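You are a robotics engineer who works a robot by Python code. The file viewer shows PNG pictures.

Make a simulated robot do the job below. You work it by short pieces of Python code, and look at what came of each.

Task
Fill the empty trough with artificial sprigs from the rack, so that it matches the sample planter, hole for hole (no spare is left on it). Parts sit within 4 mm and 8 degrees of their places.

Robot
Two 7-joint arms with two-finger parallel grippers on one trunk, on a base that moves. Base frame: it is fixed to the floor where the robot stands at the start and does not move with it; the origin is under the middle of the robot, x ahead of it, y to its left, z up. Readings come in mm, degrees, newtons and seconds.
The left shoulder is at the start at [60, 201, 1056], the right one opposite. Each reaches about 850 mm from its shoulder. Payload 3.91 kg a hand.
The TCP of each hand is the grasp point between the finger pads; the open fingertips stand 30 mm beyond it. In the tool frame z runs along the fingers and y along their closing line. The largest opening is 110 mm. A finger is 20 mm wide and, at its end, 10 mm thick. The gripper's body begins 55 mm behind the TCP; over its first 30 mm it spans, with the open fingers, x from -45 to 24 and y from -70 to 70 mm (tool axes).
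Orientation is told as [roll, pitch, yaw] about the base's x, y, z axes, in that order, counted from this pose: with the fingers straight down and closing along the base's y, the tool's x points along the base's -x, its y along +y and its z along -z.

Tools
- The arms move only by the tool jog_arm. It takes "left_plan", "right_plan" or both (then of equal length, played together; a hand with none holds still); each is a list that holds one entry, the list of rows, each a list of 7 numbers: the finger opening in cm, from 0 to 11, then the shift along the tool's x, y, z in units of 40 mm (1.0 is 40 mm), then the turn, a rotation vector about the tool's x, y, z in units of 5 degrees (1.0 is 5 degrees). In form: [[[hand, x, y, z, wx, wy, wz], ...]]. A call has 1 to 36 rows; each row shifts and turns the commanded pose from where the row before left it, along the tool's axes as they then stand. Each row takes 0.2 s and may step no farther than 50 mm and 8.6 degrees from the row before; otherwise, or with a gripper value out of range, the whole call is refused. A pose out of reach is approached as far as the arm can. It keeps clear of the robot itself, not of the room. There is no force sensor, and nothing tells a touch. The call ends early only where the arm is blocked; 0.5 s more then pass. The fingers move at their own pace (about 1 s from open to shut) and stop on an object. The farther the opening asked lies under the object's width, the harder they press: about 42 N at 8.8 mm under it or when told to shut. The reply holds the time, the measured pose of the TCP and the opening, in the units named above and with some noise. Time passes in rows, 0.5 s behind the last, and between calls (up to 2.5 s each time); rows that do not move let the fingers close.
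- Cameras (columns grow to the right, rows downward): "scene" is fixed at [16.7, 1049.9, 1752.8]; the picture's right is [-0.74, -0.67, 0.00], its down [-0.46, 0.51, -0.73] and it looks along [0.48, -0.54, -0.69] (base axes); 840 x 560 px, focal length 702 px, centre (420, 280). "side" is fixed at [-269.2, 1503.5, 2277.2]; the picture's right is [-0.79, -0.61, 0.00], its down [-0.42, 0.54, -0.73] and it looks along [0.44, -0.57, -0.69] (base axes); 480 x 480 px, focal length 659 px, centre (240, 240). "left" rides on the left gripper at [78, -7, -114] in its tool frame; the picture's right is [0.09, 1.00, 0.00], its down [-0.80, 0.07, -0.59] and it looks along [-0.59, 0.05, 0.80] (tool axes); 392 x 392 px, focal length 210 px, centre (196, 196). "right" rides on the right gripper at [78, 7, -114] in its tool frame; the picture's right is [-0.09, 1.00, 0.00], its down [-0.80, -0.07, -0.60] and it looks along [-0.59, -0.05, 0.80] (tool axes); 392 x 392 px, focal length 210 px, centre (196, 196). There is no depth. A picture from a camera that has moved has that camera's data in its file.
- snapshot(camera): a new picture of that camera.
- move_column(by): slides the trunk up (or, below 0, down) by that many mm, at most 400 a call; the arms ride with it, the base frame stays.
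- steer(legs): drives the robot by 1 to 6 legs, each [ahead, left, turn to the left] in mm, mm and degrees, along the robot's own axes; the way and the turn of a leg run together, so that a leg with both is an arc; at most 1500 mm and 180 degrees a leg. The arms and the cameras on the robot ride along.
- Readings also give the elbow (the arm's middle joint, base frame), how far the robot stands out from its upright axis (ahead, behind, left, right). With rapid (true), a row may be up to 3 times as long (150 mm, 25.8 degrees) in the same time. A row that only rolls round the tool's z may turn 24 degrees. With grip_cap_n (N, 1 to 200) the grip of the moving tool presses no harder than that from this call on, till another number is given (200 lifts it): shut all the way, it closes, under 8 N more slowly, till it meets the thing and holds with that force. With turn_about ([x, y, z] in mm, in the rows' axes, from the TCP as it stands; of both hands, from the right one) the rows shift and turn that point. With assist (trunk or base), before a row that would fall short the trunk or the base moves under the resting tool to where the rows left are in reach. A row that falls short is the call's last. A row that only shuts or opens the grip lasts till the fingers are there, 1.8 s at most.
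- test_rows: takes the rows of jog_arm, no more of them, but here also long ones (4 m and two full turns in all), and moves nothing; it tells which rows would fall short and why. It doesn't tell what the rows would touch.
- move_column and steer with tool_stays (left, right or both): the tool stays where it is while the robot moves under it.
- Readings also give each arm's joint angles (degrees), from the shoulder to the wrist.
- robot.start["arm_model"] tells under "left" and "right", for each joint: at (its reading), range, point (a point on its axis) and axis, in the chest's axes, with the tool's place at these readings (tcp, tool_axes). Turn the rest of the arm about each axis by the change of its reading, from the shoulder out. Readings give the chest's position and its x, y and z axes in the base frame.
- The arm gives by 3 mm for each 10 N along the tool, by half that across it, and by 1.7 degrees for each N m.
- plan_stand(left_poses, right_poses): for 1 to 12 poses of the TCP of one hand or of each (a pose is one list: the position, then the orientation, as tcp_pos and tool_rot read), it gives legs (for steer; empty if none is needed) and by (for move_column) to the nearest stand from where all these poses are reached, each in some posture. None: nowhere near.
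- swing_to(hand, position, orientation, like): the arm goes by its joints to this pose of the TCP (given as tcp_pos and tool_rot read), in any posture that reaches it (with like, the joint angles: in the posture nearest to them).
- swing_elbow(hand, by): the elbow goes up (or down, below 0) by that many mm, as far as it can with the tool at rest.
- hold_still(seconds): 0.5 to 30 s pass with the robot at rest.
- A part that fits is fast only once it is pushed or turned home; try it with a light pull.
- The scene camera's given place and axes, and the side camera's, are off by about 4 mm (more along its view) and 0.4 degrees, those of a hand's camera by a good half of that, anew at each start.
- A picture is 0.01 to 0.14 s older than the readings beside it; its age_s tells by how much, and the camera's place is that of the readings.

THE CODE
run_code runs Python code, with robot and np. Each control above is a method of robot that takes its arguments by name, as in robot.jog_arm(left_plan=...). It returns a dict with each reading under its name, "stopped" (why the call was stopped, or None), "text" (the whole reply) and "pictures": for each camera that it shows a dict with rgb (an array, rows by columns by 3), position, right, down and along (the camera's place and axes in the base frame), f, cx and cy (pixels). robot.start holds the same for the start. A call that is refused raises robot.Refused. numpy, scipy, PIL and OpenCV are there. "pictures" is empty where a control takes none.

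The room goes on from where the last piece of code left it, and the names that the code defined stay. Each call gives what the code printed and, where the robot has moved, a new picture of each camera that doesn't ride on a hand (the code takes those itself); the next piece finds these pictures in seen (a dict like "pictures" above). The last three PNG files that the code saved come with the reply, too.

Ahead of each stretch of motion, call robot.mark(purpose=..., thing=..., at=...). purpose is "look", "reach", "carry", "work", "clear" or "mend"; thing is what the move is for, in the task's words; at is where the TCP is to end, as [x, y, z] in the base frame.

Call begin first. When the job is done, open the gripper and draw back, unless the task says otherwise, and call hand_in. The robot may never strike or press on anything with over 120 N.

Request:
begin()

```text
The code runs in /workdir/runs/start0.
time_s: 0.0
left_tcp_pos: [268.3, 354.8, 1212.5]
left_tool_rot: [0.0, 0.0, 0.0]
left_opening: 110.3
left_joint angles: [30.5, -17.6, 16.3, 93.9, -14.6, 97.6, -17.3]
left_elbow: [-28.7, 260.6, 1373.8]
right_tcp_pos: [306.8, 25.6, 1227.1]
right_tool_rot: [0.0, 0.1, -0.1]
right_opening: 110.2
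right_joint angles: [-60.0, 19.6, -8.0, 78.4, -9.6, 98.1, 52.1]
right_elbow: [117.0, -219.8, 1388.1]
trunk travel left (down, up): [-500.0, 90.0]
robot x, y, heading: [-0.3, 1.8, 0.0]
stands out: [360.0, 287.0, 426.0, 296.0]
chest position: [0.6, 0.9, 1056.3]
chest axes: [[1.0, 0.0, -0.0008], [0.0, 1.0, -0.0007], [0.0008, 0.0007, 1.0]]
at 0 s; pictures: scene, side
```

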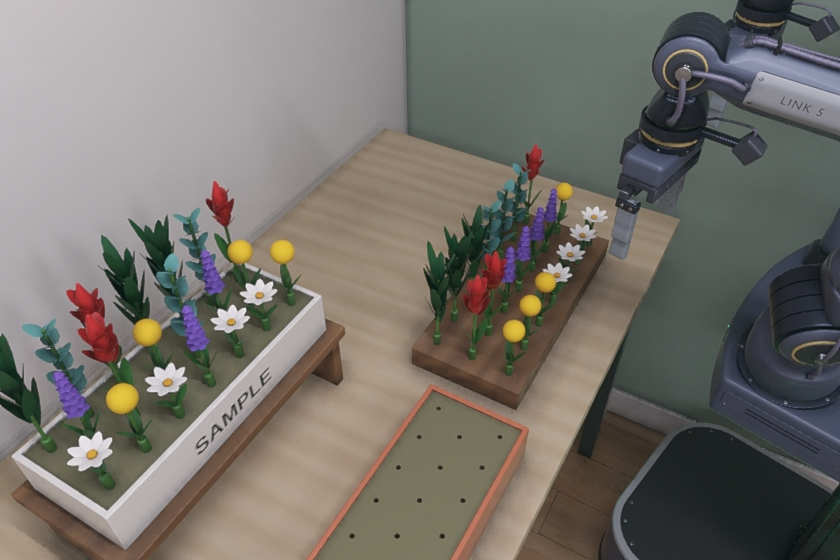

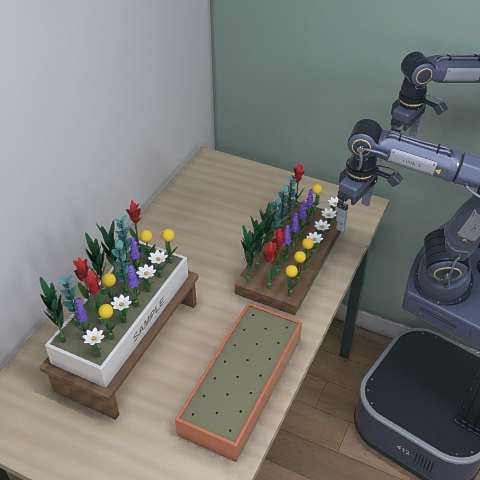

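```python
from PIL import Image
import cv2, json
print(robot.start.keys())
print(robot.start['text'])
print(json.dumps(robot.start['arm_model'], default=lambda o: np.array(o).tolist()))
P={}
for c in ['scene','side','left','right']:
    r=robot.snapshot(camera=c)
    P[c]=r['pictures'][c]
    print(c,{k:v for k,v in P[c].items() if k!='rgb'})
def save(rgb,name,s=1,box=None):
    im=Image.fromarray(np.asarray(rgb).astype(np.uint8))
    if box: im=im.crop(box)
    im=im.resize((int(im.width*s),int(im.height*s)),Image.LANCZOS)
    im.save(name)
save(P['scene']['rgb'],'scene.png',2)
save(P['side']['rgb'],'side.png',3)
save(np.hstack([P['left']['rgb'],P['right']['rgb']]),'hands.png',2)
```

```text
dict_keys(['stopped', 'text', 'time_s', 'left_tcp_pos', 'left_tool_rot', 'left_opening', 'left_joint angles', 'left_elbow', 'right_tcp_pos', 'right_tool_rot', 'right_opening', 'right_joint angles', 'right_elbow', 'trunk travel left (down, up)', 'robot x, y, heading', 'stands out', 'chest position', 'chest axes', 'pictures', 'arm_model'])
time_s: 0.0
left_tcp_pos: [268.3, 354.8, 1212.5]
left_tool_rot: [0.0, 0.0, 0.0]
left_opening: 110.3
left_joint angles: [30.5, -17.6, 16.3, 93.9, -14.6, 97.6, -17.3]
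left_elbow: [-28.7, 260.6, 1373.8]
right_tcp_pos: [306.8, 25.6, 1227.1]
right_tool_rot: [0.0, 0.1, -0.1]
right_opening: 110.2
right_joint angles: [-60.0, 19.6, -8.0, 78.4, -9.6, 98.1, 52.1]
right_elbow: [117.0, -219.8, 1388.1]
trunk travel left (down, up): [-500.0, 90.0]
robot x, y, heading: [-0.3, 1.8, 0.0]
stands out: [360.0, 287.0, 426.0, 296.0]
chest position: [0.6, 0.9, 1056.3]
chest axes: [[1.0, 0.0, -0.0008], [0.0, 1.0, -0.0007], [0.0008, 0.0007, 1.0]]
{"left": {"at": [30.5, -17.59, 16.3, 93.86, -14.64, 97.58, -17.34], "range": [[-129.0, 129.0], [-84.0, 118.0], [-147.0, 147.0], [2.0, 152.0], [-164.0, 164.0], [-115.0, 115.0], [-172.0, 172.0]], "point": [[59.3, 145.6, -150.8], [59.2, 200.7, 0.4], [32.7, 219.1, 96.5], [-29.0, 262.2, 320.8], [65.4, 291.7, 334.1], [266.1, 354.4, 362.3], [266.2, 354.4, 292.3]], "axis": [[-0.0007, 0.3422, 0.9396], [-0.5073, 0.8096, -0.2953], [0.2611, -0.1821, -0.948], [-0.2564, 0.9337, -0.25], [-0.9461, -0.2953, -0.1328], [-0.2981, 0.9545, 0.0005], [-0.0007, -0.0008, 1.0]], "slides": [false, false, false, false, false, false, false], "tcp": [266.3, 354.5, 157.3], "tool_axes": [[-1.0, 0.0, -0.0007], [0.0, 1.0, 0.0008], [0.0007, 0.0008, -1.0]]}, "right": {"at": [-59.99, 19.59, -7.99, 78.4, -9.58, 98.08, 52.06], "range": [[-129.0, 129.0], [-84.0, 118.0], [-147.0, 147.0], [2.0, 152.0], [-164.0, 164.0], [-115.0, 115.0], [-172.0, 172.0]], "point": [[59.3, -146.9, -151.0], [59.2, -202.1, 0.1], [76.1, -207.3, 100.0], [115.6, -219.4, 332.9], [176.4, -141.4, 347.1], [305.5, 24.2, 377.1], [305.5, 24.3, 307.1]], "axis": [[0.0007, 0.3436, -0.9391], [-0.8661, 0.4697, 0.1712], [0.1669, -0.051, 0.9847], [-0.7922, 0.5876, 0.1647], [0.6085, 0.7808, 0.1415], [-0.7888, 0.6147, 0.0], [0.0006, 0.0008, -1.0]], "slides": [false, false, false, false, false, false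, false], "tcp": [305.6, 24.4, 172.1], "tool_axes": [[-1.0, -0.0002, -0.0006], [-0.0002, 1.0, 0.0008], [0.0006, 0.0008, -1.0]]}}
scene {'position': array([  16.7, 1049.9, 1752.8]), 'right': array([-0.7445, -0.6677,  0.    ]), 'down': array([-0.4593,  0.5121, -0.7258]), 'along': array([ 0.4846, -0.5403, -0.6879]), 'f': 701.8, 'cx': 420.0, 'cy': 280.0, 'age_s': 0.045}
side {'position': array([-269.2, 1503.5, 2277.2]), 'right': array([-0.791 , -0.6118,  0.    ]), 'down': array([-0.4204,  0.5434, -0.7266]), 'along': array([ 0.4446, -0.5748, -0.687 ]), 'f': 659.4, 'cx': 240.0, 'cy': 240.0, 'age_s': 0.04}
left {'position': array([ 189.4,  349.1, 1325.3]), 'right': array([-0.0871,  0.9962, -0.0012]), 'down': array([0.8016, 0.0707, 0.5937]), 'along': array([ 0.5915,  0.0507, -0.8046]), 'f': 210.2, 'cx': 196.0, 'cy': 196.0, 'age_s': 0.033}
right {'position': array([ 228.3,   32.8, 1340.9]), 'right': array([ 0.089 ,  0.996 , -0.0017]), 'down': array([ 0.803 , -0.0707,  0.5917]), 'along': array([ 0.5893, -0.054 , -0.8061]), 'f': 210.2, 'cx': 196.0, 'cy': 196.0, 'age_s': 0.026}
at 0 s; pictures: scene.png, side.png, hands.png
```

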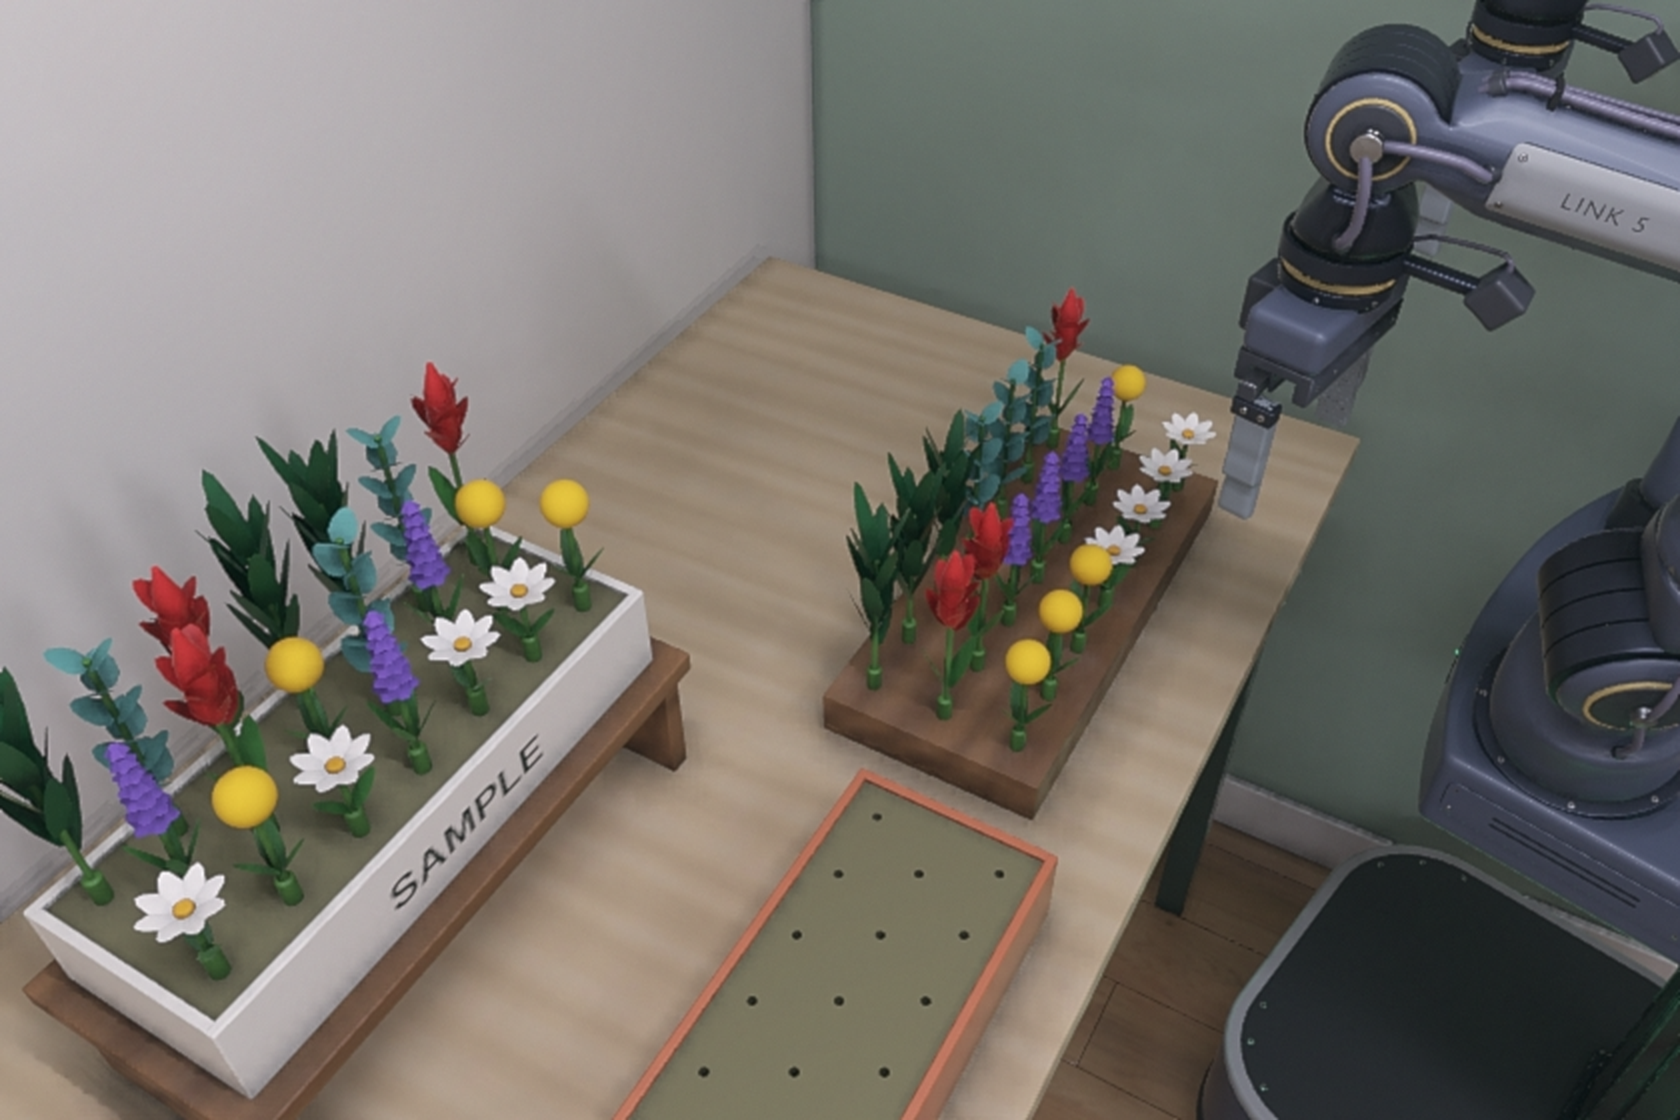

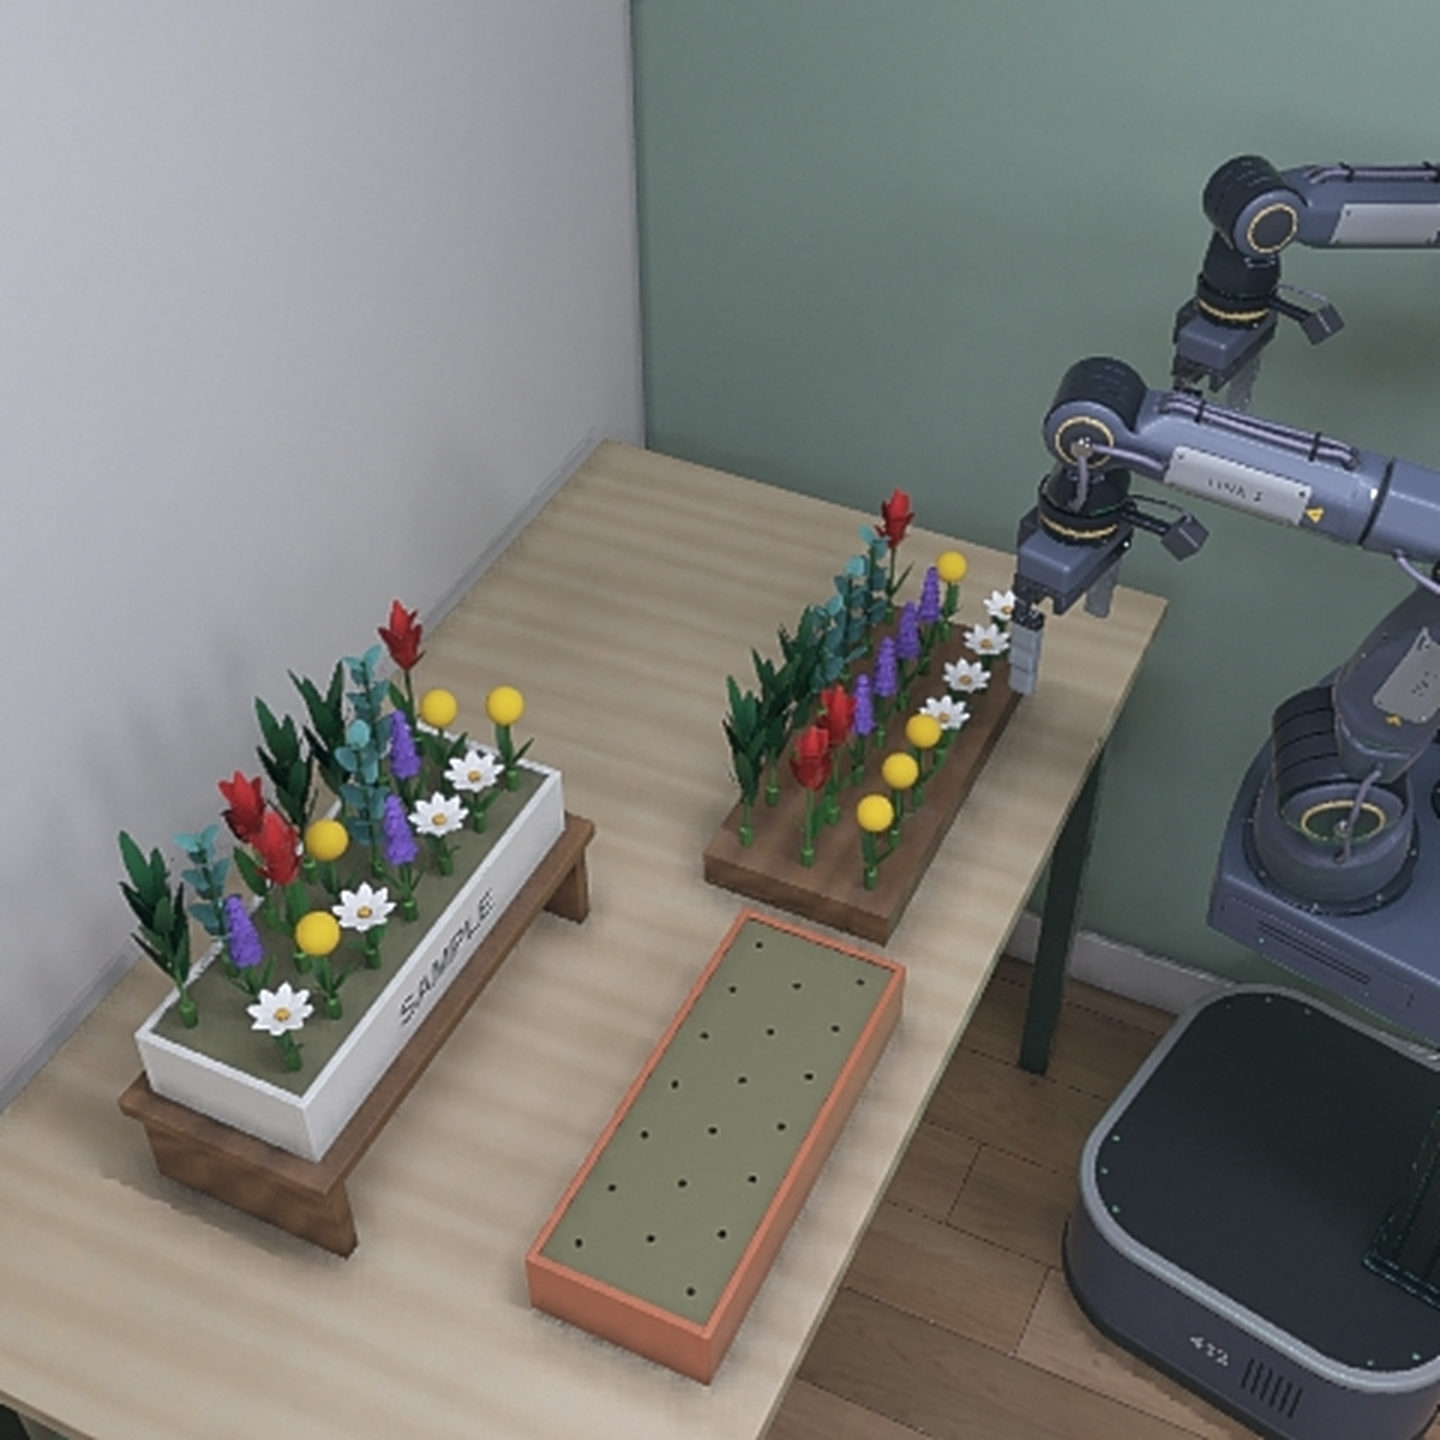

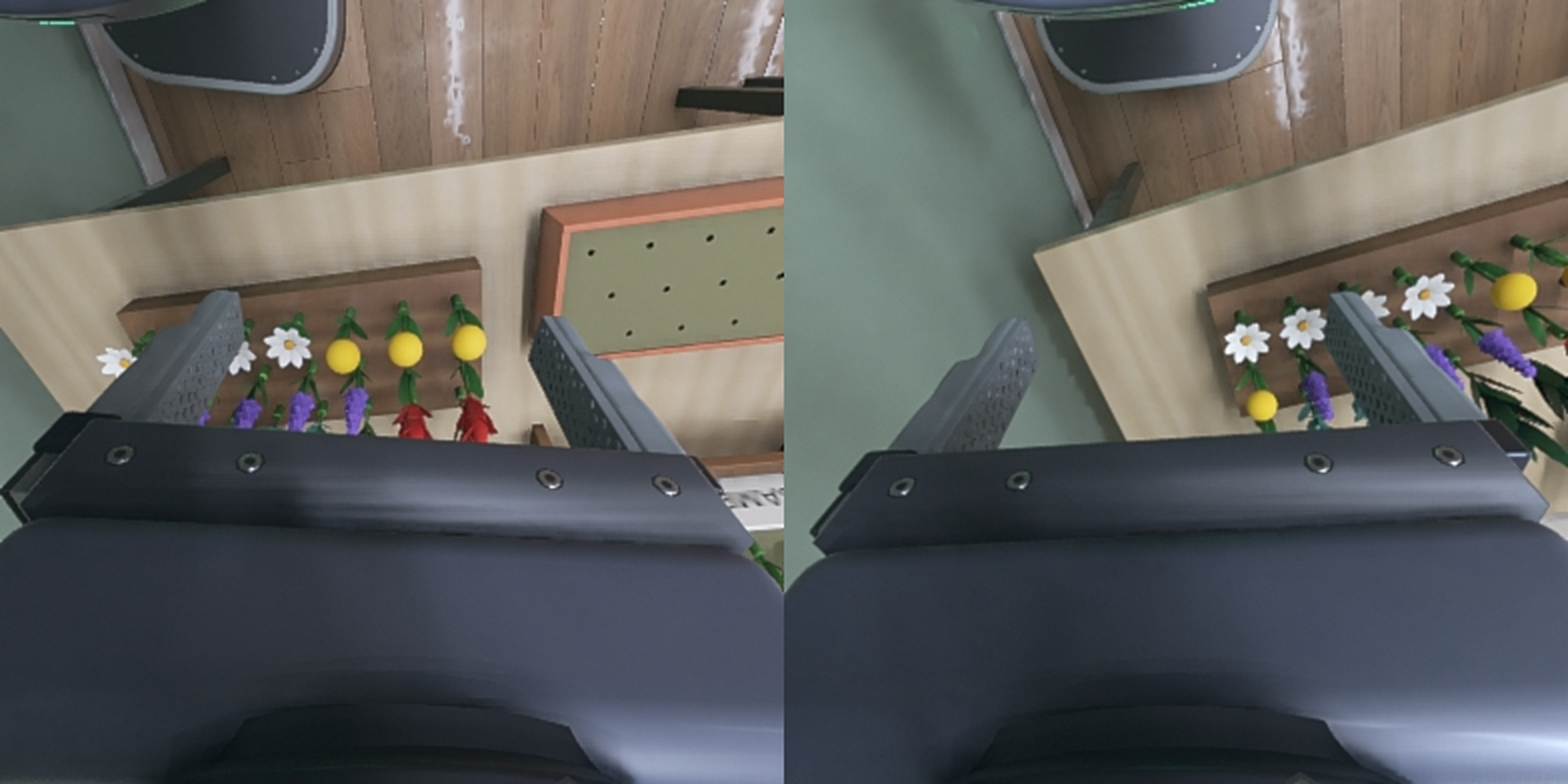

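```python
def avg(c,n=8):
    ims=[];meta=None
    for i in range(n):
        r=robot.snapshot(camera=c); p=r['pictures'][c]; ims.append(p['rgb'].astype(np.float32)); meta=p
    d=dict(meta); d['rgb']=np.mean(ims,0); return d
A={c:avg(c) for c in ['scene','side','left','right']}
print(robot.snapshot(camera='left')['text'])
save(A['scene']['rgb'],'a.png',4,(0,160,360,560))
save(A['scene']['rgb'],'b.png',5,(395,130,635,420))
save(A['side']['rgb'],'c.png',7,(20,185,220,425))
```

```text
taken
at 0 s; pictures: a.png, b.png, c.png
```

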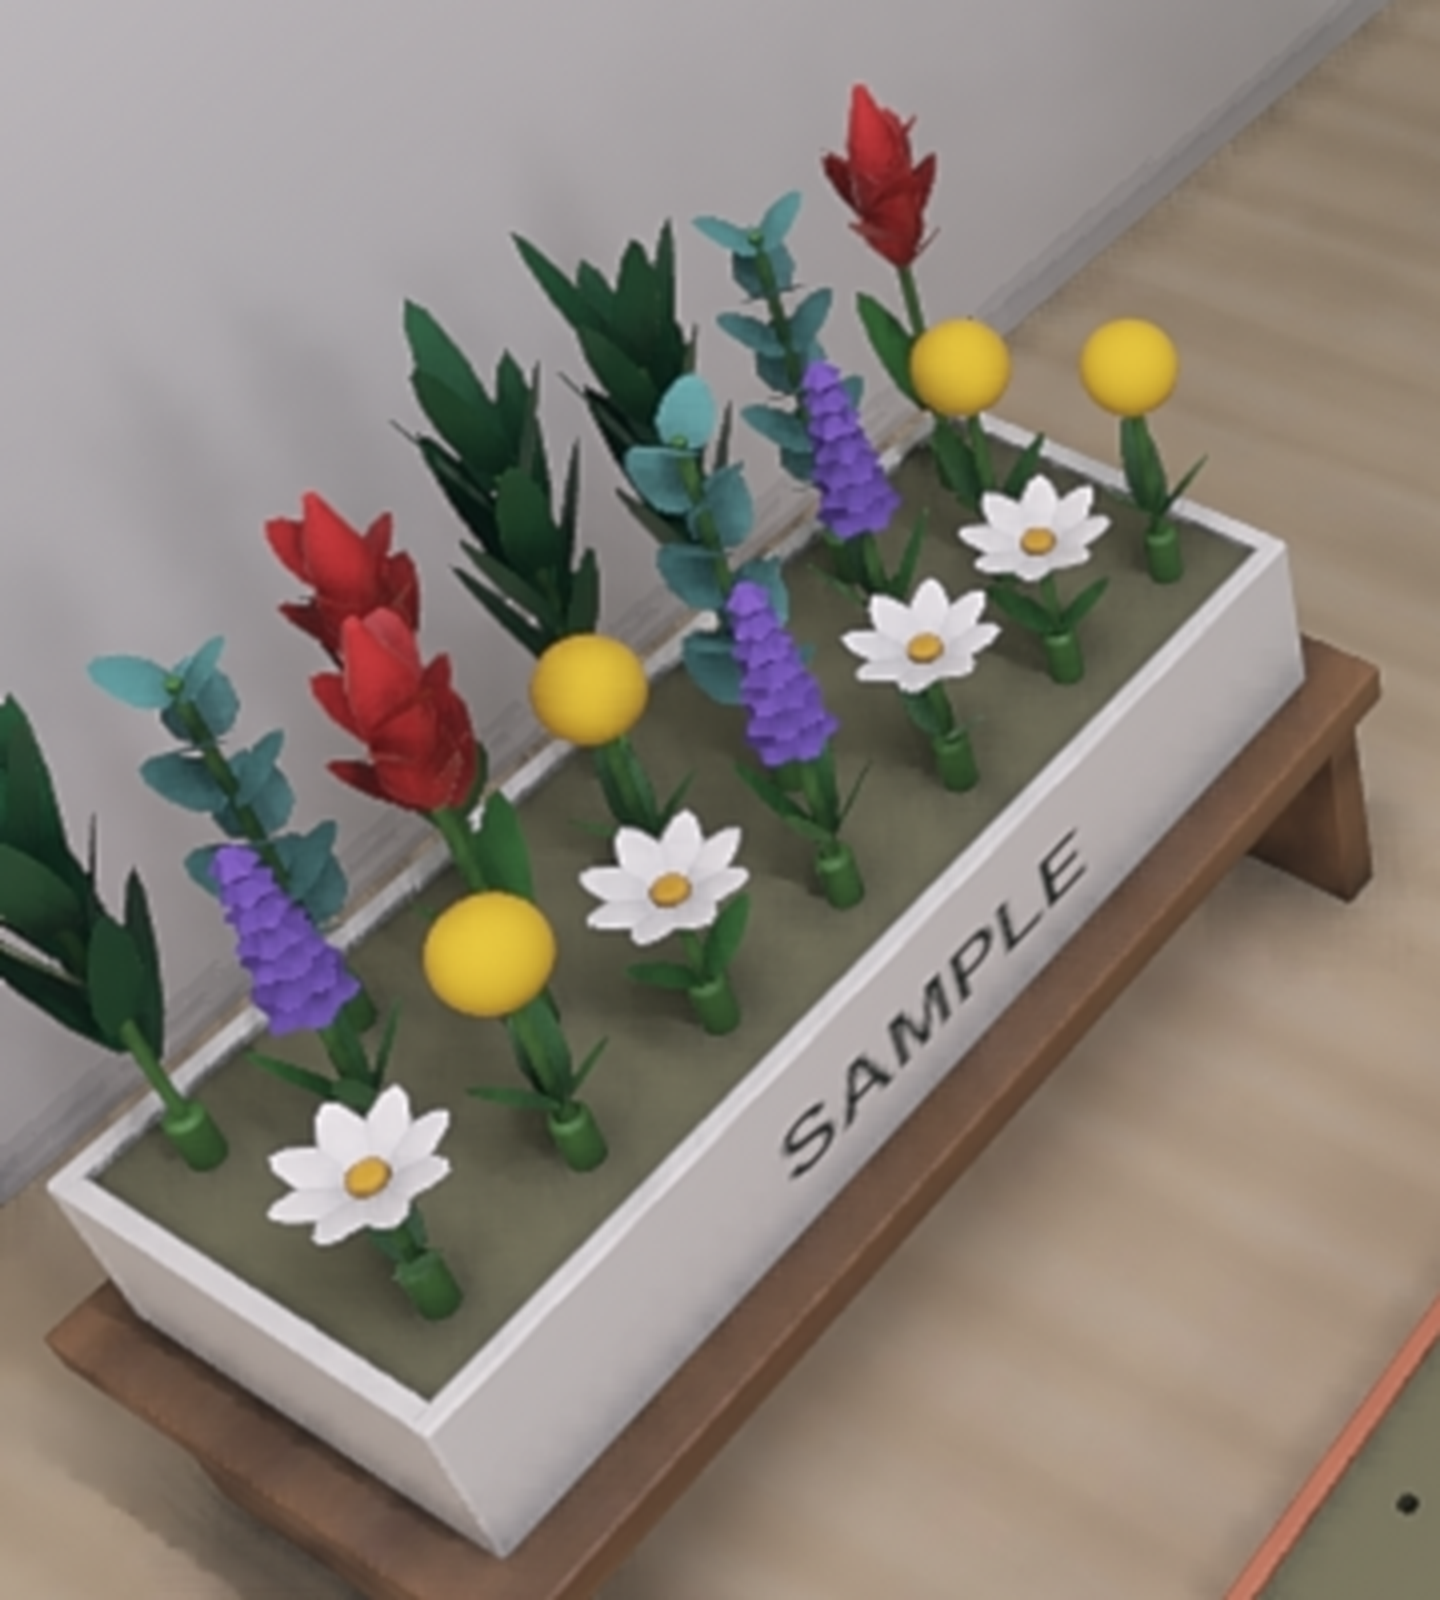

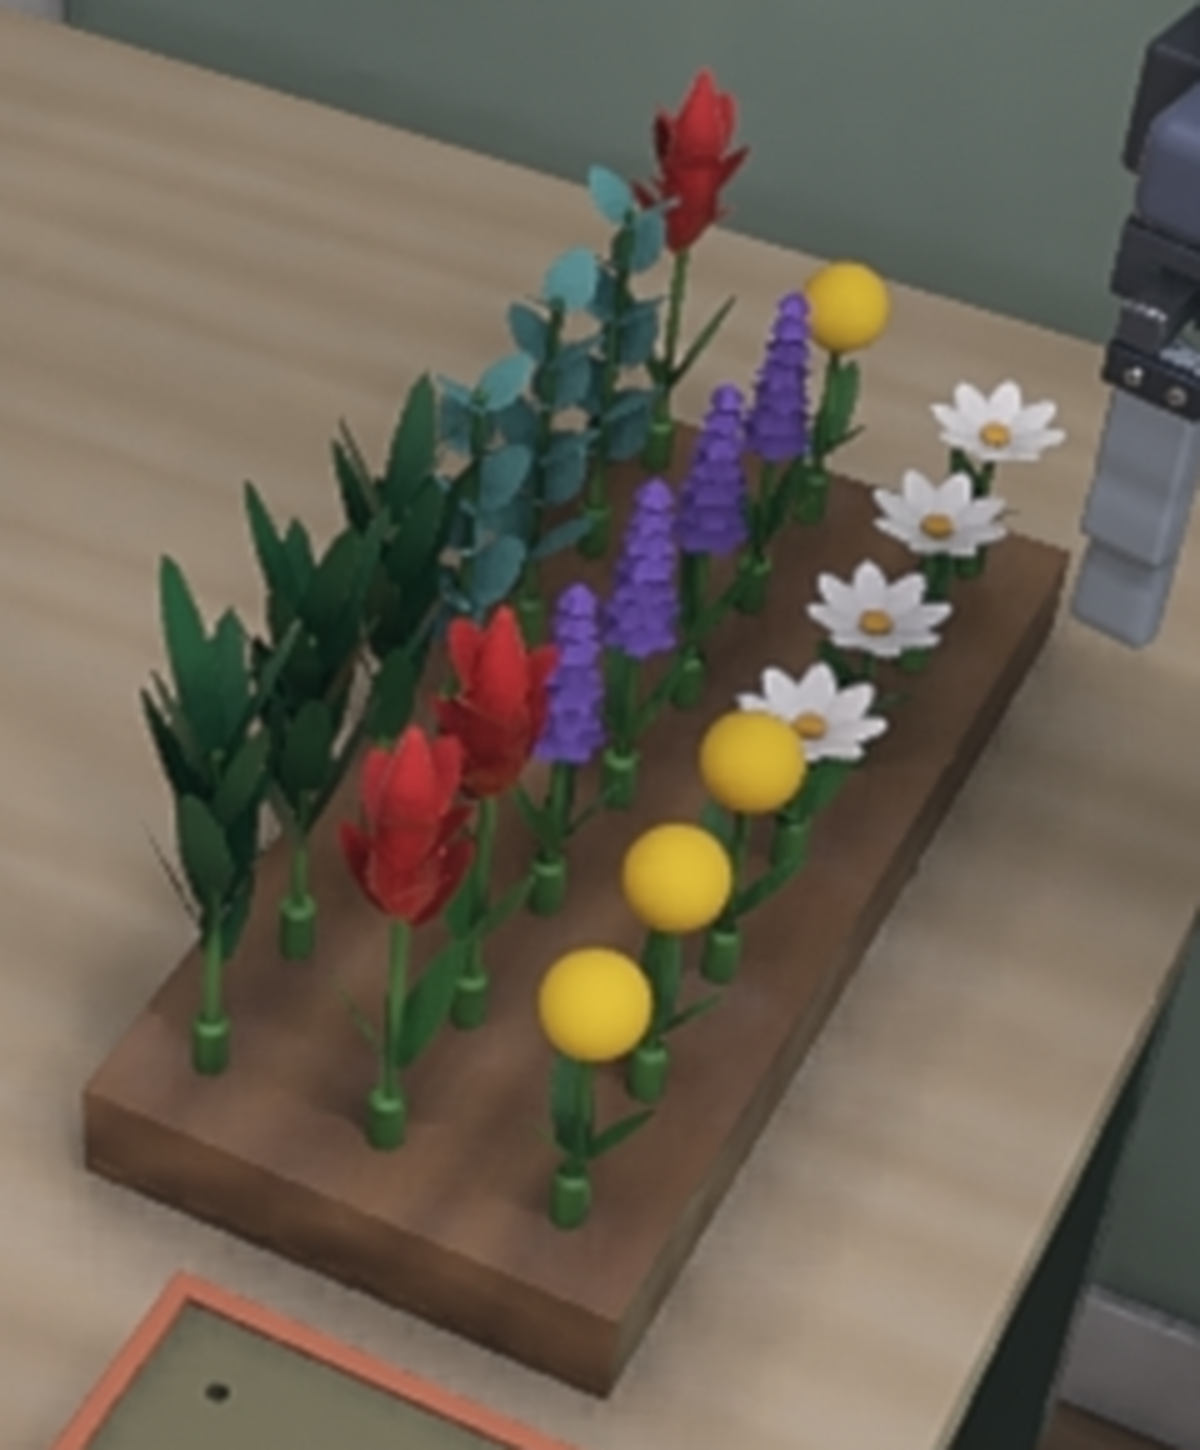

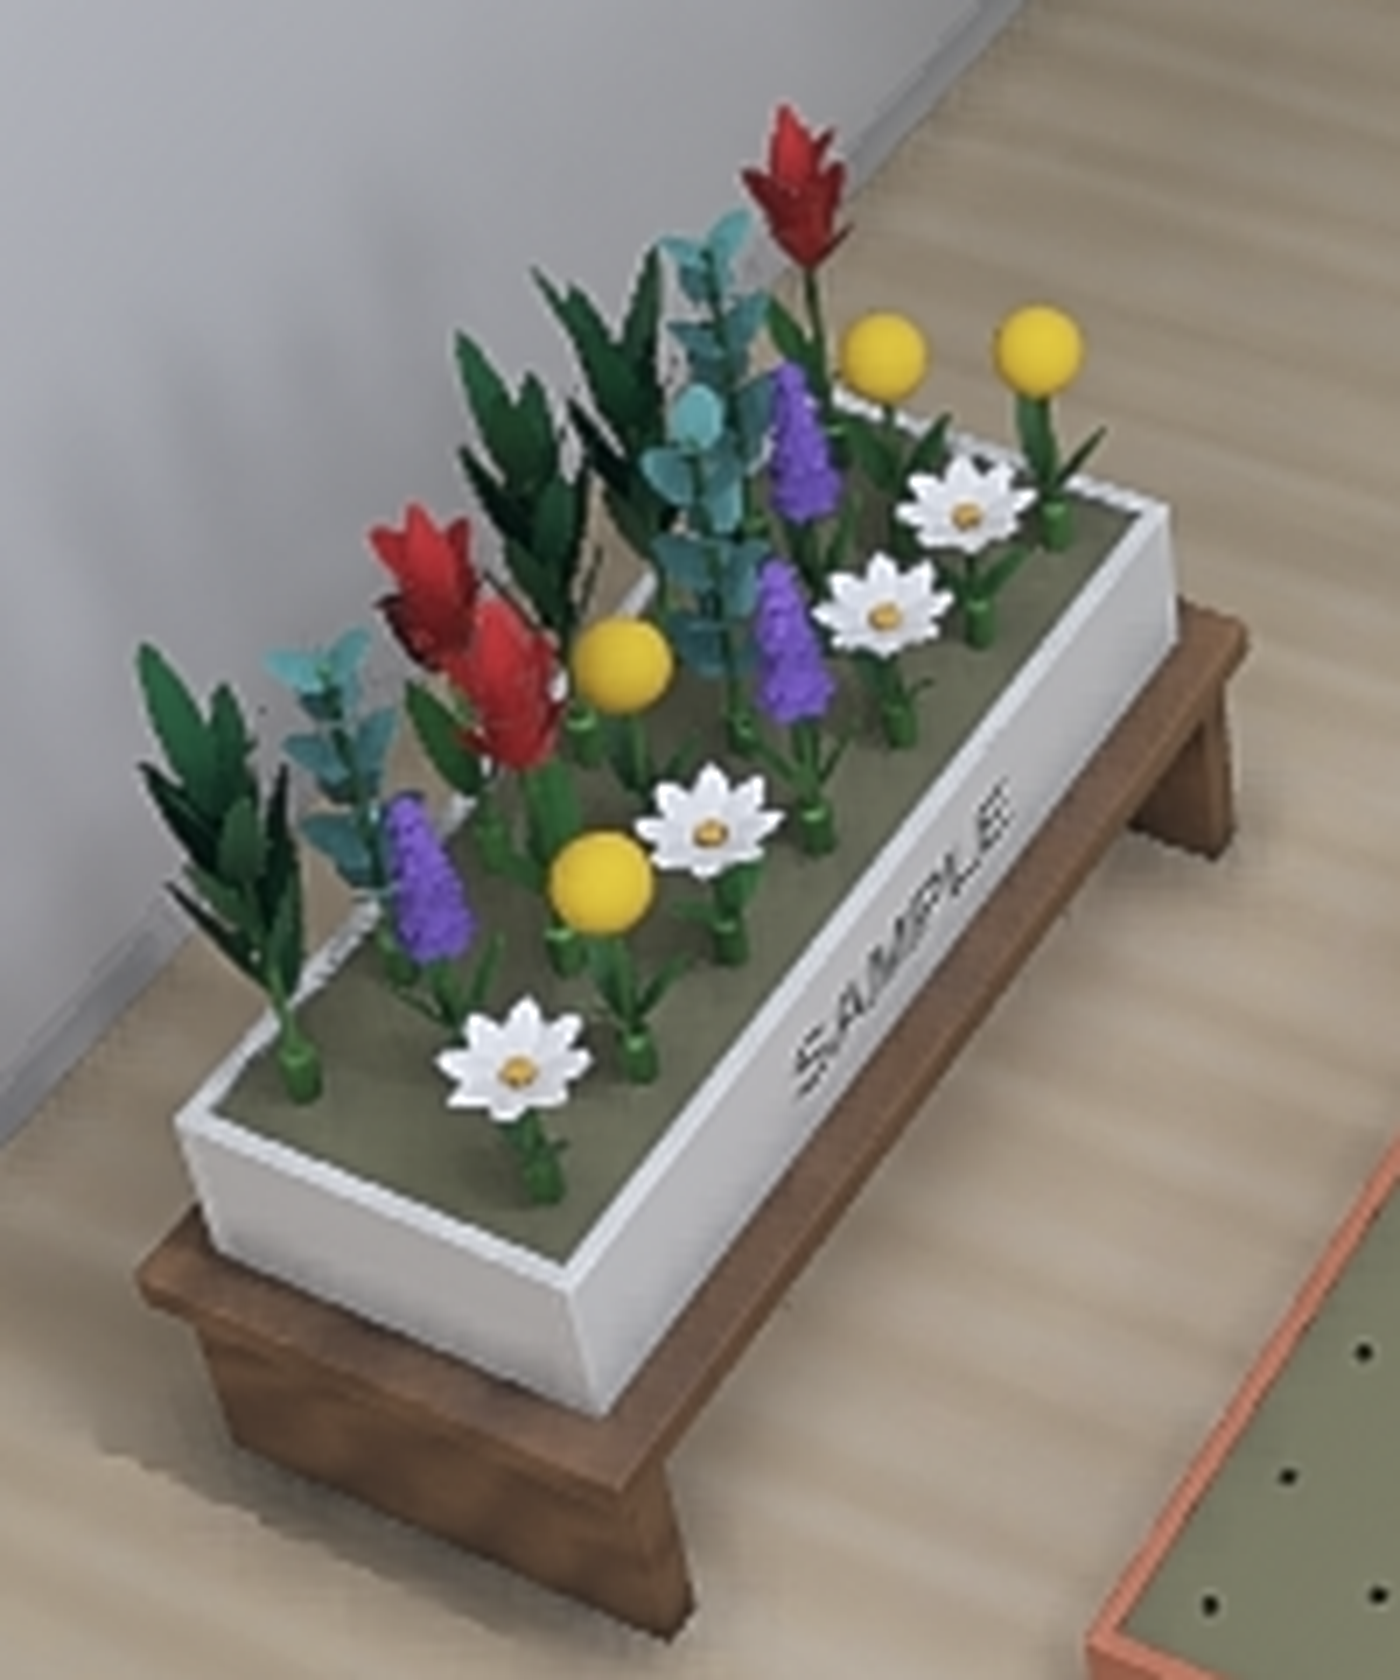

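```python
from scipy import ndimage as ndi, optimize as opt
from scipy.spatial.transform import Rotation as Rot
np.set_printoptions(precision=2,suppress=True,linewidth=160)
def camR(p):
    M=np.array([p['right'],p['down'],p['along']],float)
    u,s,vt=np.linalg.svd(M); return u@vt
def ray(p,uv):
    d=np.array([(uv[0]-p['cx'])/p['f'],(uv[1]-p['cy'])/p['f'],1.0])@camR(p)
    return np.array(p['position'],float),d/np.linalg.norm(d)
def proj(p,X):
    X=np.asarray(X,float); q=(X-p['position'])@camR(p).T
    return np.stack([p['cx']+p['f']*q[...,0]/q[...,2],p['cy']+p['f']*q[...,1]/q[...,2]],-1)
def onz(p,uv,z):
    o,d=ray(p,uv); return o+d*(z-o[2])/d[2]
def tri(obs):
    Am=np.zeros((3,3));b=np.zeros(3)
    for p,uv in obs:
        o,d=ray(p,uv); M=np.eye(3)-np.outer(d,d); Am+=M;b+=M@o
    X=np.linalg.solve(Am,b)
    return X,[np.linalg.norm(proj(p,X)-uv) for p,uv in obs]
def darkspot(rgb,uv,r=4):
    g=np.asarray(rgb,float).mean(2)
    x,y=int(uv[0]),int(uv[1])
    for it in range(2):
        w=g[y-r:y+r+1,x-r:x+r+1]
        bg=np.median(np.r_[w[0],w[-1],w[:,0],w[:,-1]])
        d=np.clip(bg-w-0.1*(bg-w.min()),0,None)
        yy,xx=np.mgrid[y-r:y+r+1,x-r:x+r+1]
        c=np.array([(d*xx).sum()/d.sum()+.5,(d*yy).sum()/d.sum()+.5])
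        x,y=int(c[0]),int(c[1])
    return c,((bg-w).sum()/(bg-w.min()))
# rows: 0 front(near robot),1 mid,2 back; index from low y
sideH={(2,i):np.array(v)/3 for i,v in enumerate([(759,945),(732,989),(704,1035),(674,1084),(644,1134),(612,1188),(578,1243)])}
sideH.update({(1,i):np.array(v)/3 for i,v in enumerate([(796,986),(770,1031),(742,1080),(712,1130),(682,1183),(650,1238)])})
sideH.update({(0,i):np.array(v)/3 for i,v in enumerate([(860,982),(835,1028),(808,1076),(781,1127),(752,1179),(722,1234),(690,1291)])})
sceneH={(2,i):np.array(v)/2 for i,v in enumerate([(877,817),(838,874),(796,935),(752,1001),(703,1072)])}
sceneH.update({(1,i):np.array(v)/2 for i,v in enumerate([(919,874),(880,935),(839,1001),(794,1072)])})
sceneH.update({(0,i):np.array(v)/2 for i,v in enumerate([(999,874),(963,935),(925,1001),(884,1072)])})
leftH={(0,i):np.array(v)/2 for i,v in enumerate([(591,252),(650,245),(710,238),(771,230)])}
leftH.update({(1,i):np.array(v)/2 for i,v in enumerate([(611,295),(667,289),(723,283)])})
leftH.update({(2,i):np.array(v)/2 for i,v in enumerate([(629,333),(681,327),(734,322)])})
for c,H in [('side',sideH),('scene',sceneH),('left',leftH)]:
    for k in H:
        H[k],a=darkspot(A[c]['rgb'],H[k],4 if c=='scene' else 3)
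for k in sorted(sideH):
    obs=[(A[c],H[k]) for c,H in [('side',sideH),('scene',sceneH),('left',leftH)] if k in H]
    if len(obs)>1:
        X,e=tri(obs); print(k,X,np.array(e))
save(A['left']['rgb'],'a.png',5,(30,80,392,240))
save(A['right']['rgb'],'b.png',6,(190,70,392,240))
```

```text
(0, 0) [308.49 554.56 914.33] [0.44 1.   1.14]
(0, 1) [296.76 609.2  913.69] [0.42 1.23 1.19]
(0, 2) [285.41 663.78 913.08] [0.48 1.3  1.27]
(0, 3) [273.81 718.45 912.52] [0.57 1.52 1.4 ]
(1, 0) [350.26 592.14 914.06] [0.49 1.33 1.26]
(1, 1) [338.71 646.56 913.61] [0.59 1.49 1.31]
(1, 2) [327.43 701.21 912.93] [0.61 1.57 1.29]
(1, 3) [312.85 761.29 924.15] [0.22 0.43]
(2, 0) [379.73 602.45 956.32] [1.8  4.41 5.24]
(2, 1) [369.91 653.24 953.53] [1.67 4.6  5.05]
(2, 2) [360.02 704.64 951.33] [1.68 4.75 5.  ]
(2, 3) [365.69 744.65 925.05] [0.21 0.41]
(2, 4) [353.85 799.11 925.75] [0.24 0.47]
at 0 s; pictures: a.png, b.png
```

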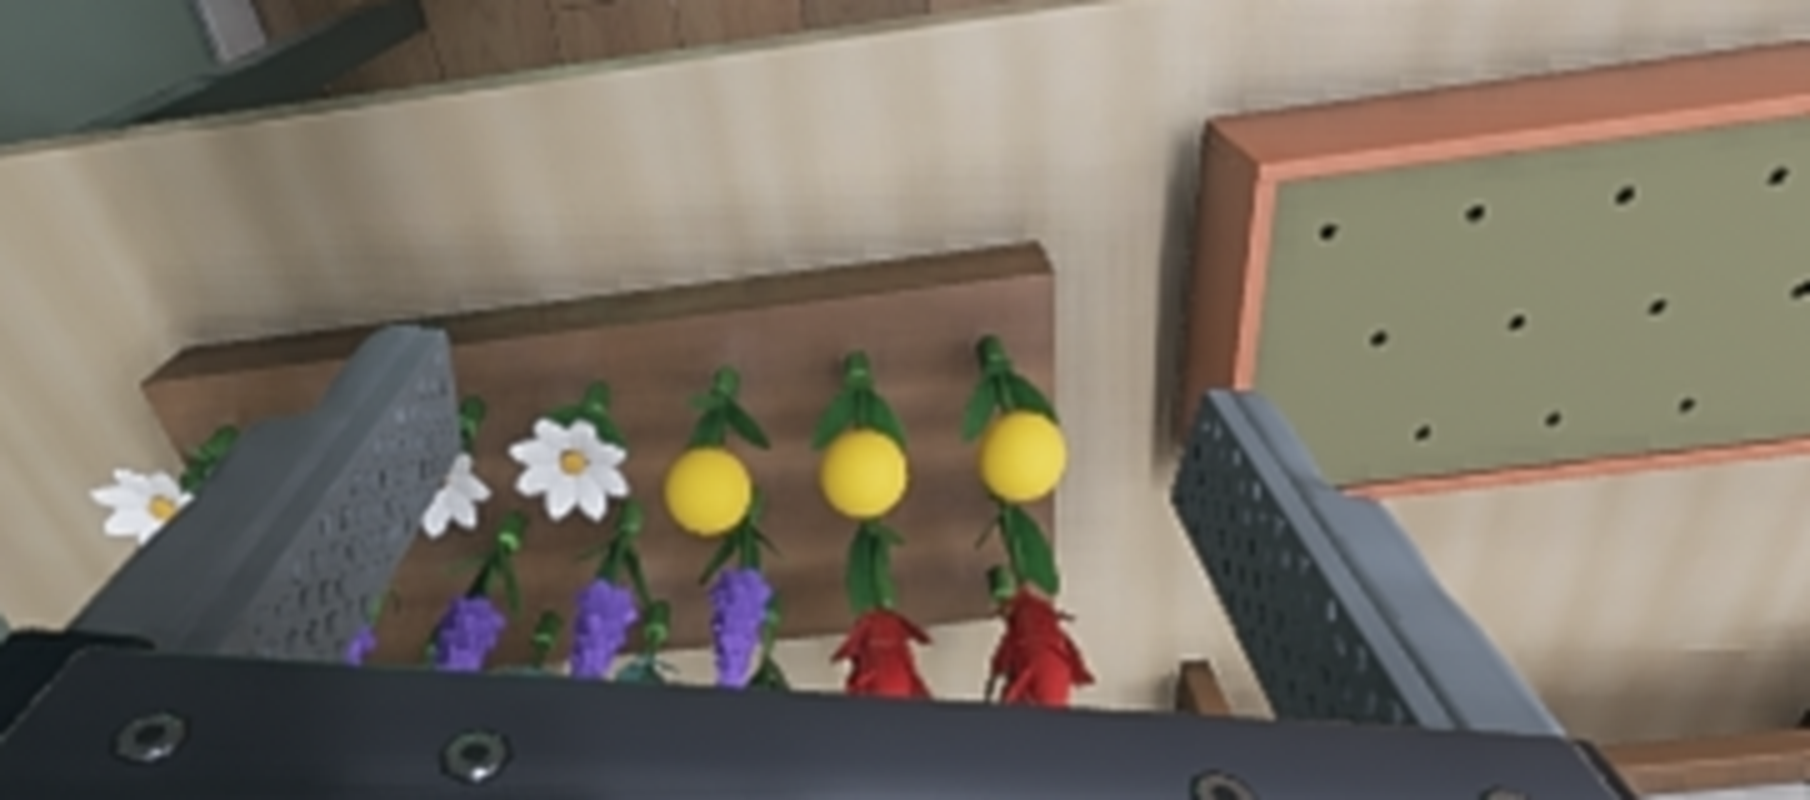

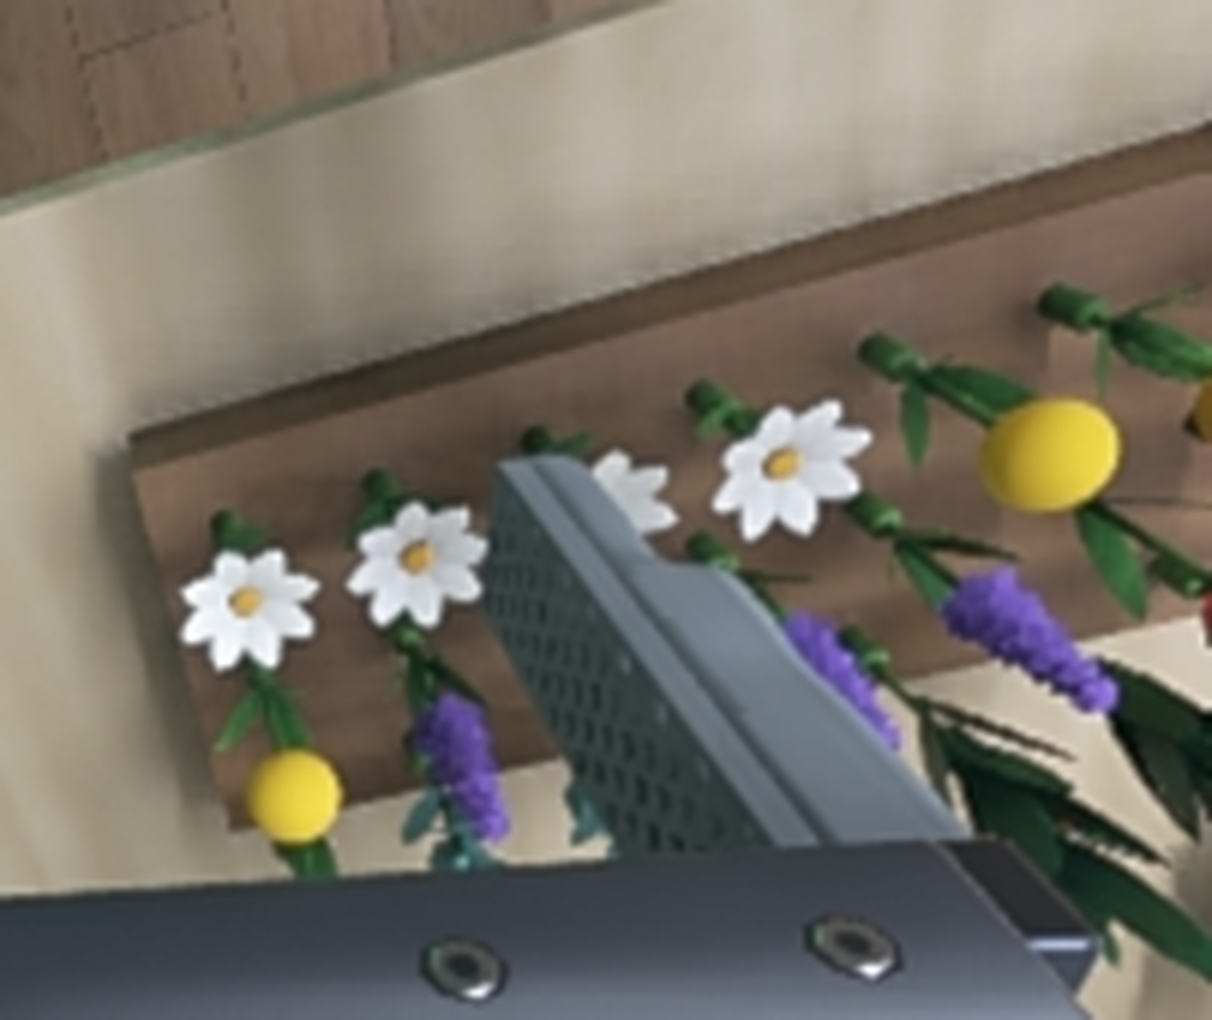

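```python
import time
leftH={(k if k[0]<2 else (2,k[1]+1)):v for k,v in leftH.items()}
def ballc(rgb,uv,r):
    a=np.asarray(rgb,float); x,y=int(uv[0]),int(uv[1])
    x0,y0=max(x-r,0),max(y-r,0)
    w=a[y0:y+r+1,x0:x+r+1]
    w=cv2.resize(w.astype(np.float32),None,fx=6,fy=6,interpolation=cv2.INTER_CUBIC)
    yl=np.minimum(w[...,0],w[...,1]*1.15)-w[...,2]
    m=yl>85
    lab,n=ndi.label(m); l=lab[int((uv[1]-y0)*6),int((uv[0]-x0)*6)]
    m=ndi.binary_fill_holes(lab==l)
    cy,cx=ndi.center_of_mass(m)
    return np.array([x0+(cx+.5)/6,y0+(cy+.5)/6]),2*np.sqrt(m.sum()/np.pi)/6
balls={'Y6':{'scene':(514,331),'side':(291.5,271),'left':(234.5,171)},
'Y5':{'scene':(530.5,305.5),'side':(300,257),'left':(202.5,174.5)},
'Y4':{'scene':(545.5,282.5),'side':(307.5,243.5),'left':(171.5,178),'right':(365,145.5)},
'Ym':{'scene':(564.5,191),'side':(317,189),'right':(239,203)}}
for k,v in balls.items():
    ds={}
    for c in v: v[c],ds[c]=ballc(A[c]['rgb'],v[c],16)
    X,e=tri([(A[c],v[c]) for c in v])
    print(k,X,np.array(e),[round(ds[c]*((X-A[c]['position'])@A[c]['along'])/A[c]['f'],1) for c in v])
b5=lambda u,v:np.array([395+u/5,130+v/5])
dais={'D0':{'scene':b5(995,435),'left':np.array([30+165/5,80+510/5]),'right':np.array([190+246/6,70+600/6])},
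'D1':{'scene':b5(936,525),'right':np.array([190+416/6,70+557/6])},
'D3':{'scene':b5(808,726),'left':np.array([30+572/5,80+462/5]),'right':np.array([190+782/6,70+464/6])}}
for k,v in dais.items():
    X,e=tri([(A[c],v[c]) for c in v]); print(k,X,np.array(e))
cor={'rk_fl':{'scene':b5(622,1322),'left':np.array([30+1052/5,80+272/5]),'side':np.array([889,921])/3},
'rk_fl_b':{'scene':b5(608,1397),'left':np.array([30+1040/5,80+240/5]),'side':np.array([884,945])/3},
'rk_fr':{'scene':b5(1070,552),'left':np.array([30+142/5,80+384/5]),'right':np.array([190+135/6,70+472/6])},
'tr_fr':{'scene':np.array([1057,858])/2,'side':np.array([906,967])/3,'left':np.array([30+1258/5,80+165/5])},
'tab':{'scene':np.array([1359,440])/2,'side':np.array([1168,601])/3,'right':np.array([1034-784,256])/2},
'c06':{'scene':b5(569,1215),'left':np.array([30+989/5,80+347/5])},
'c05':{'scene':b5(647,1090),'left':np.array([30+855/5,80+362/5]),'right':np.array([190+1055/6,70+300/6])},
'c04':{'scene':b5(721,972),'left':np.array([30+725/5,80+377/5]),'right':np.array([190+875/6,70+348/6])},
}
for k,v in cor.items():
    X,e=tri([(A[c],v[c]) for c in v]); print(k,X,np.array(e))
```

```text
Y6 [378.32 436.61 987.42] [1.08 0.5  1.37] [np.float64(32.2), np.float64(31.9), np.float64(31.7)]
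Y5 [389.9  378.96 989.13] [1.05 0.51 1.41] [np.float64(31.5), np.float64(30.9), np.float64(31.6)]
Y4 [403.1  320.02 987.5 ] [0.82 0.49 1.42 0.5 ] [np.float64(30.6), np.float64(30.0), np.float64(31.7), np.float64(34.9)]
Ym [513.64  99.4  990.47] [0.58 0.49 1.14] [np.float64(28.7), np.float64(29.2), np.float64(31.8)]
D0 [453.19  87.07 951.8 ] [1.62 1.49 0.77]
D1 [441.12 143.85 953.16] [0.99 0.86]
D3 [416.66 261.05 951.03] [1.45 1.2  0.26]
rk_fl [342.56 457.22 885.47] [0.94 0.55 0.12]
rk_fl_b [343.02 458.05 848.86] [0.59 1.4  0.79]
rk_fr [428.85  52.87 888.84] [1.25 1.24 0.42]
tr_fr [285.46 517.84 917.13] [1.21 0.49 1.13]
tab [ 374.79 -147.58  852.1 ] [0.47 0.33 0.17]
c06 [378.4  435.99 887.83] [1.09 0.78]
c05 [391.54 377.12 887.49] [0.61 1.02 0.66]
c04 [403.29 318.88 888.44] [0.62 0.91 0.53]
at 0 s; pictures: none, as the robot has not moved
```

```python
yawT=np.radians(12.0)
ex=np.array([np.cos(yawT),np.sin(yawT),0]); ey=np.array([-np.sin(yawT),np.cos(yawT),0]); ez=np.array([0,0,1.])
def grid(o,yaw,p,q,r,i,stag):
    e1=np.array([np.cos(yaw),np.sin(yaw),0]); e2=np.array([-np.sin(yaw),np.cos(yaw),0])
    return np.asarray(o,float)+e1*q*r+e2*p*(i+(0.5 if (stag and r==1) else 0))
rackK={0:'DDDDYYY',1:'YLLLLRR',2:'REEEGGG'}
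rack0=lambda r,i: grid([453.5,85.5,887.5],yawT,60,61,r,i,False)
def height_on(p,base,uv):
    f=lambda h: np.linalg.norm(proj(p,base+ez*h)-uv)
    o=opt.minimize_scalar(f,bounds=(-50,260),method='bounded'); return round(o.x,1),round(o.fun,1)
S=A['scene']
for name,r,i,uv in [('R base',1,6,b5(386,1138)),('R collar top',1,6,b5(387,1100)),('R head bot',1,6,b5(400,918)),('R top',1,6,b5(413,728)),('R top',2,0,b5(705,72)),('R bot',2,0,b5(682,248)),('R base',2,0,b5(657,460)),
 ('L top',1,4,b5(580,585)),('L bot',1,4,b5(567,750)),('L base',1,4,b5(546,904)),('L top',1,1,b5(793,294)),('L bot',1,1,b5(778,450)),
 ('E stem top',2,1,b5(630,215)),('E stem top',2,2,b5(556,305)),('E stem top',2,3,b5(478,398)),('E leaf top',2,1,b5(600,168)),
 ('G base',2,6,b5(211,1064)),('G leaf start',2,6,b5(215,905)),('G top',2,6,b5(200,590)),('G top',2,5,b5(296,520))]:
    print(name,r,i,height_on(S,rack0(r,i),uv))
# sample: fit from ball/daisy centres + collar bases
a4=lambda u,v:np.array([u/4,160+v/4]); c7=lambda u,v:np.array([20+u/7,185+v/7])
so=[((0,0),0,a4(1166,570),c7(1056,540)),((0,1),0,a4(1066,670),c7(981,637)),((0,2),0,a4(957,777),c7(902,737)),((0,3),0,a4(843,893),c7(819,843)),((0,4),0,a4(719,1018),c7(731,955)),((0,5),0,a4(584,1153),c7(640,1072)),((0,6),0,a4(437,1300),c7(545,1192)),((2,6),0,a4(205,1152),c7(303,1090)),
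((0,0),100,a4(1129,367),c7(1039,351)),((0,5),100,a4(489,954),c7(602,883))]
def res(x):
    out=[]
    for (r,i),h,u1,u2 in so:
        X=grid(x[:3],x[3],56,48.5,r,i,True)+ez*h
        out+=list(proj(A['scene'],X)-u1)+list(proj(A['side'],X)-u2)
    return out
sx=opt.least_squares(res,[650,600,1000,yawT]); print(sx.x,np.degrees(sx.x[3]),np.abs(sx.fun).max())
samp=lambda r,i: grid(sx.x[:3],sx.x[3],56,48.5,r,i,True)
sampleK={0:'YDDLDYD',1:'YLEYRL',2:'REGGREG'}
Htop=dict(Y=100,D=64,L=130,R=180,E=170,G=170)
from PIL import ImageDraw
def overlay(p,name,s,box,segs,marks=()):
    im=Image.fromarray(np.clip(p['rgb'],0,255).astype(np.uint8)).crop(box); im=im.resize((int(im.width*s),int(im.height*s)),Image.LANCZOS)
    d=ImageDraw.Draw(im)
    T=lambda X:tuple((proj(p,X)-box[:2])*s)
    for a,b,t in segs:
        d.line([T(a),T(b)],fill=(255,255,255),width=1); d.text(T(b),t,fill=(0,0,0),font_size=22,stroke_width=2,stroke_fill=(255,255,255))
    for X,col in marks:
        u,v=T(X); d.line([(u-5,v),(u+5,v)],fill=col); d.line([(u,v-5),(u,v+5)],fill=col)
    im.save(name)
segs=[(samp(r,i),samp(r,i)+ez*Htop[k],f'{k}{r}{i}') for r in sampleK for i,k in enumerate(sampleK[r])]
overlay(A['scene'],'a.png',3.5,(0,160,360,560),segs)
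overlay(A['side'],'b.png',6,(20,185,220,425),segs)
```

```text
R base 1 6 (np.float64(4.4), np.float64(2.0))
R collar top 1 6 (np.float64(22.8), np.float64(2.4))
R head bot 1 6 (np.float64(105.7), np.float64(2.7))
R top 1 6 (np.float64(183.5), np.float64(3.3))
R top 2 0 (np.float64(181.5), np.float64(3.9))
R bot 2 0 (np.float64(105.7), np.float64(3.6))
R base 2 0 (np.float64(5.6), np.float64(2.9))
L top 1 4 (np.float64(147.3), np.float64(2.5))
L bot 1 4 (np.float64(76.5), np.float64(1.1))
L base 1 4 (np.float64(4.0), np.float64(1.6))
L top 1 1 (np.float64(144.9), np.float64(3.0))
L bot 1 1 (np.float64(76.9), np.float64(0.9))
E stem top 2 1 (np.float64(156.7), np.float64(3.8))
E stem top 2 2 (np.float64(156.1), np.float64(4.2))
E stem top 2 3 (np.float64(156.8), np.float64(4.6))
E leaf top 2 1 (np.float64(174.4), np.float64(10.9))
G base 2 6 (np.float64(5.6), np.float64(3.4))
G leaf start 2 6 (np.float64(80.0), np.float64(3.6))
G top 2 6 (np.float64(209.1), np.float64(8.5))
G top 2 5 (np.float64(191.4), np.float64(8.2))
[ 626.13  645.7  1036.77    0.21] 11.887962268327033 1.5384907497838185
at 0 s; pictures: a.png, b.png
```

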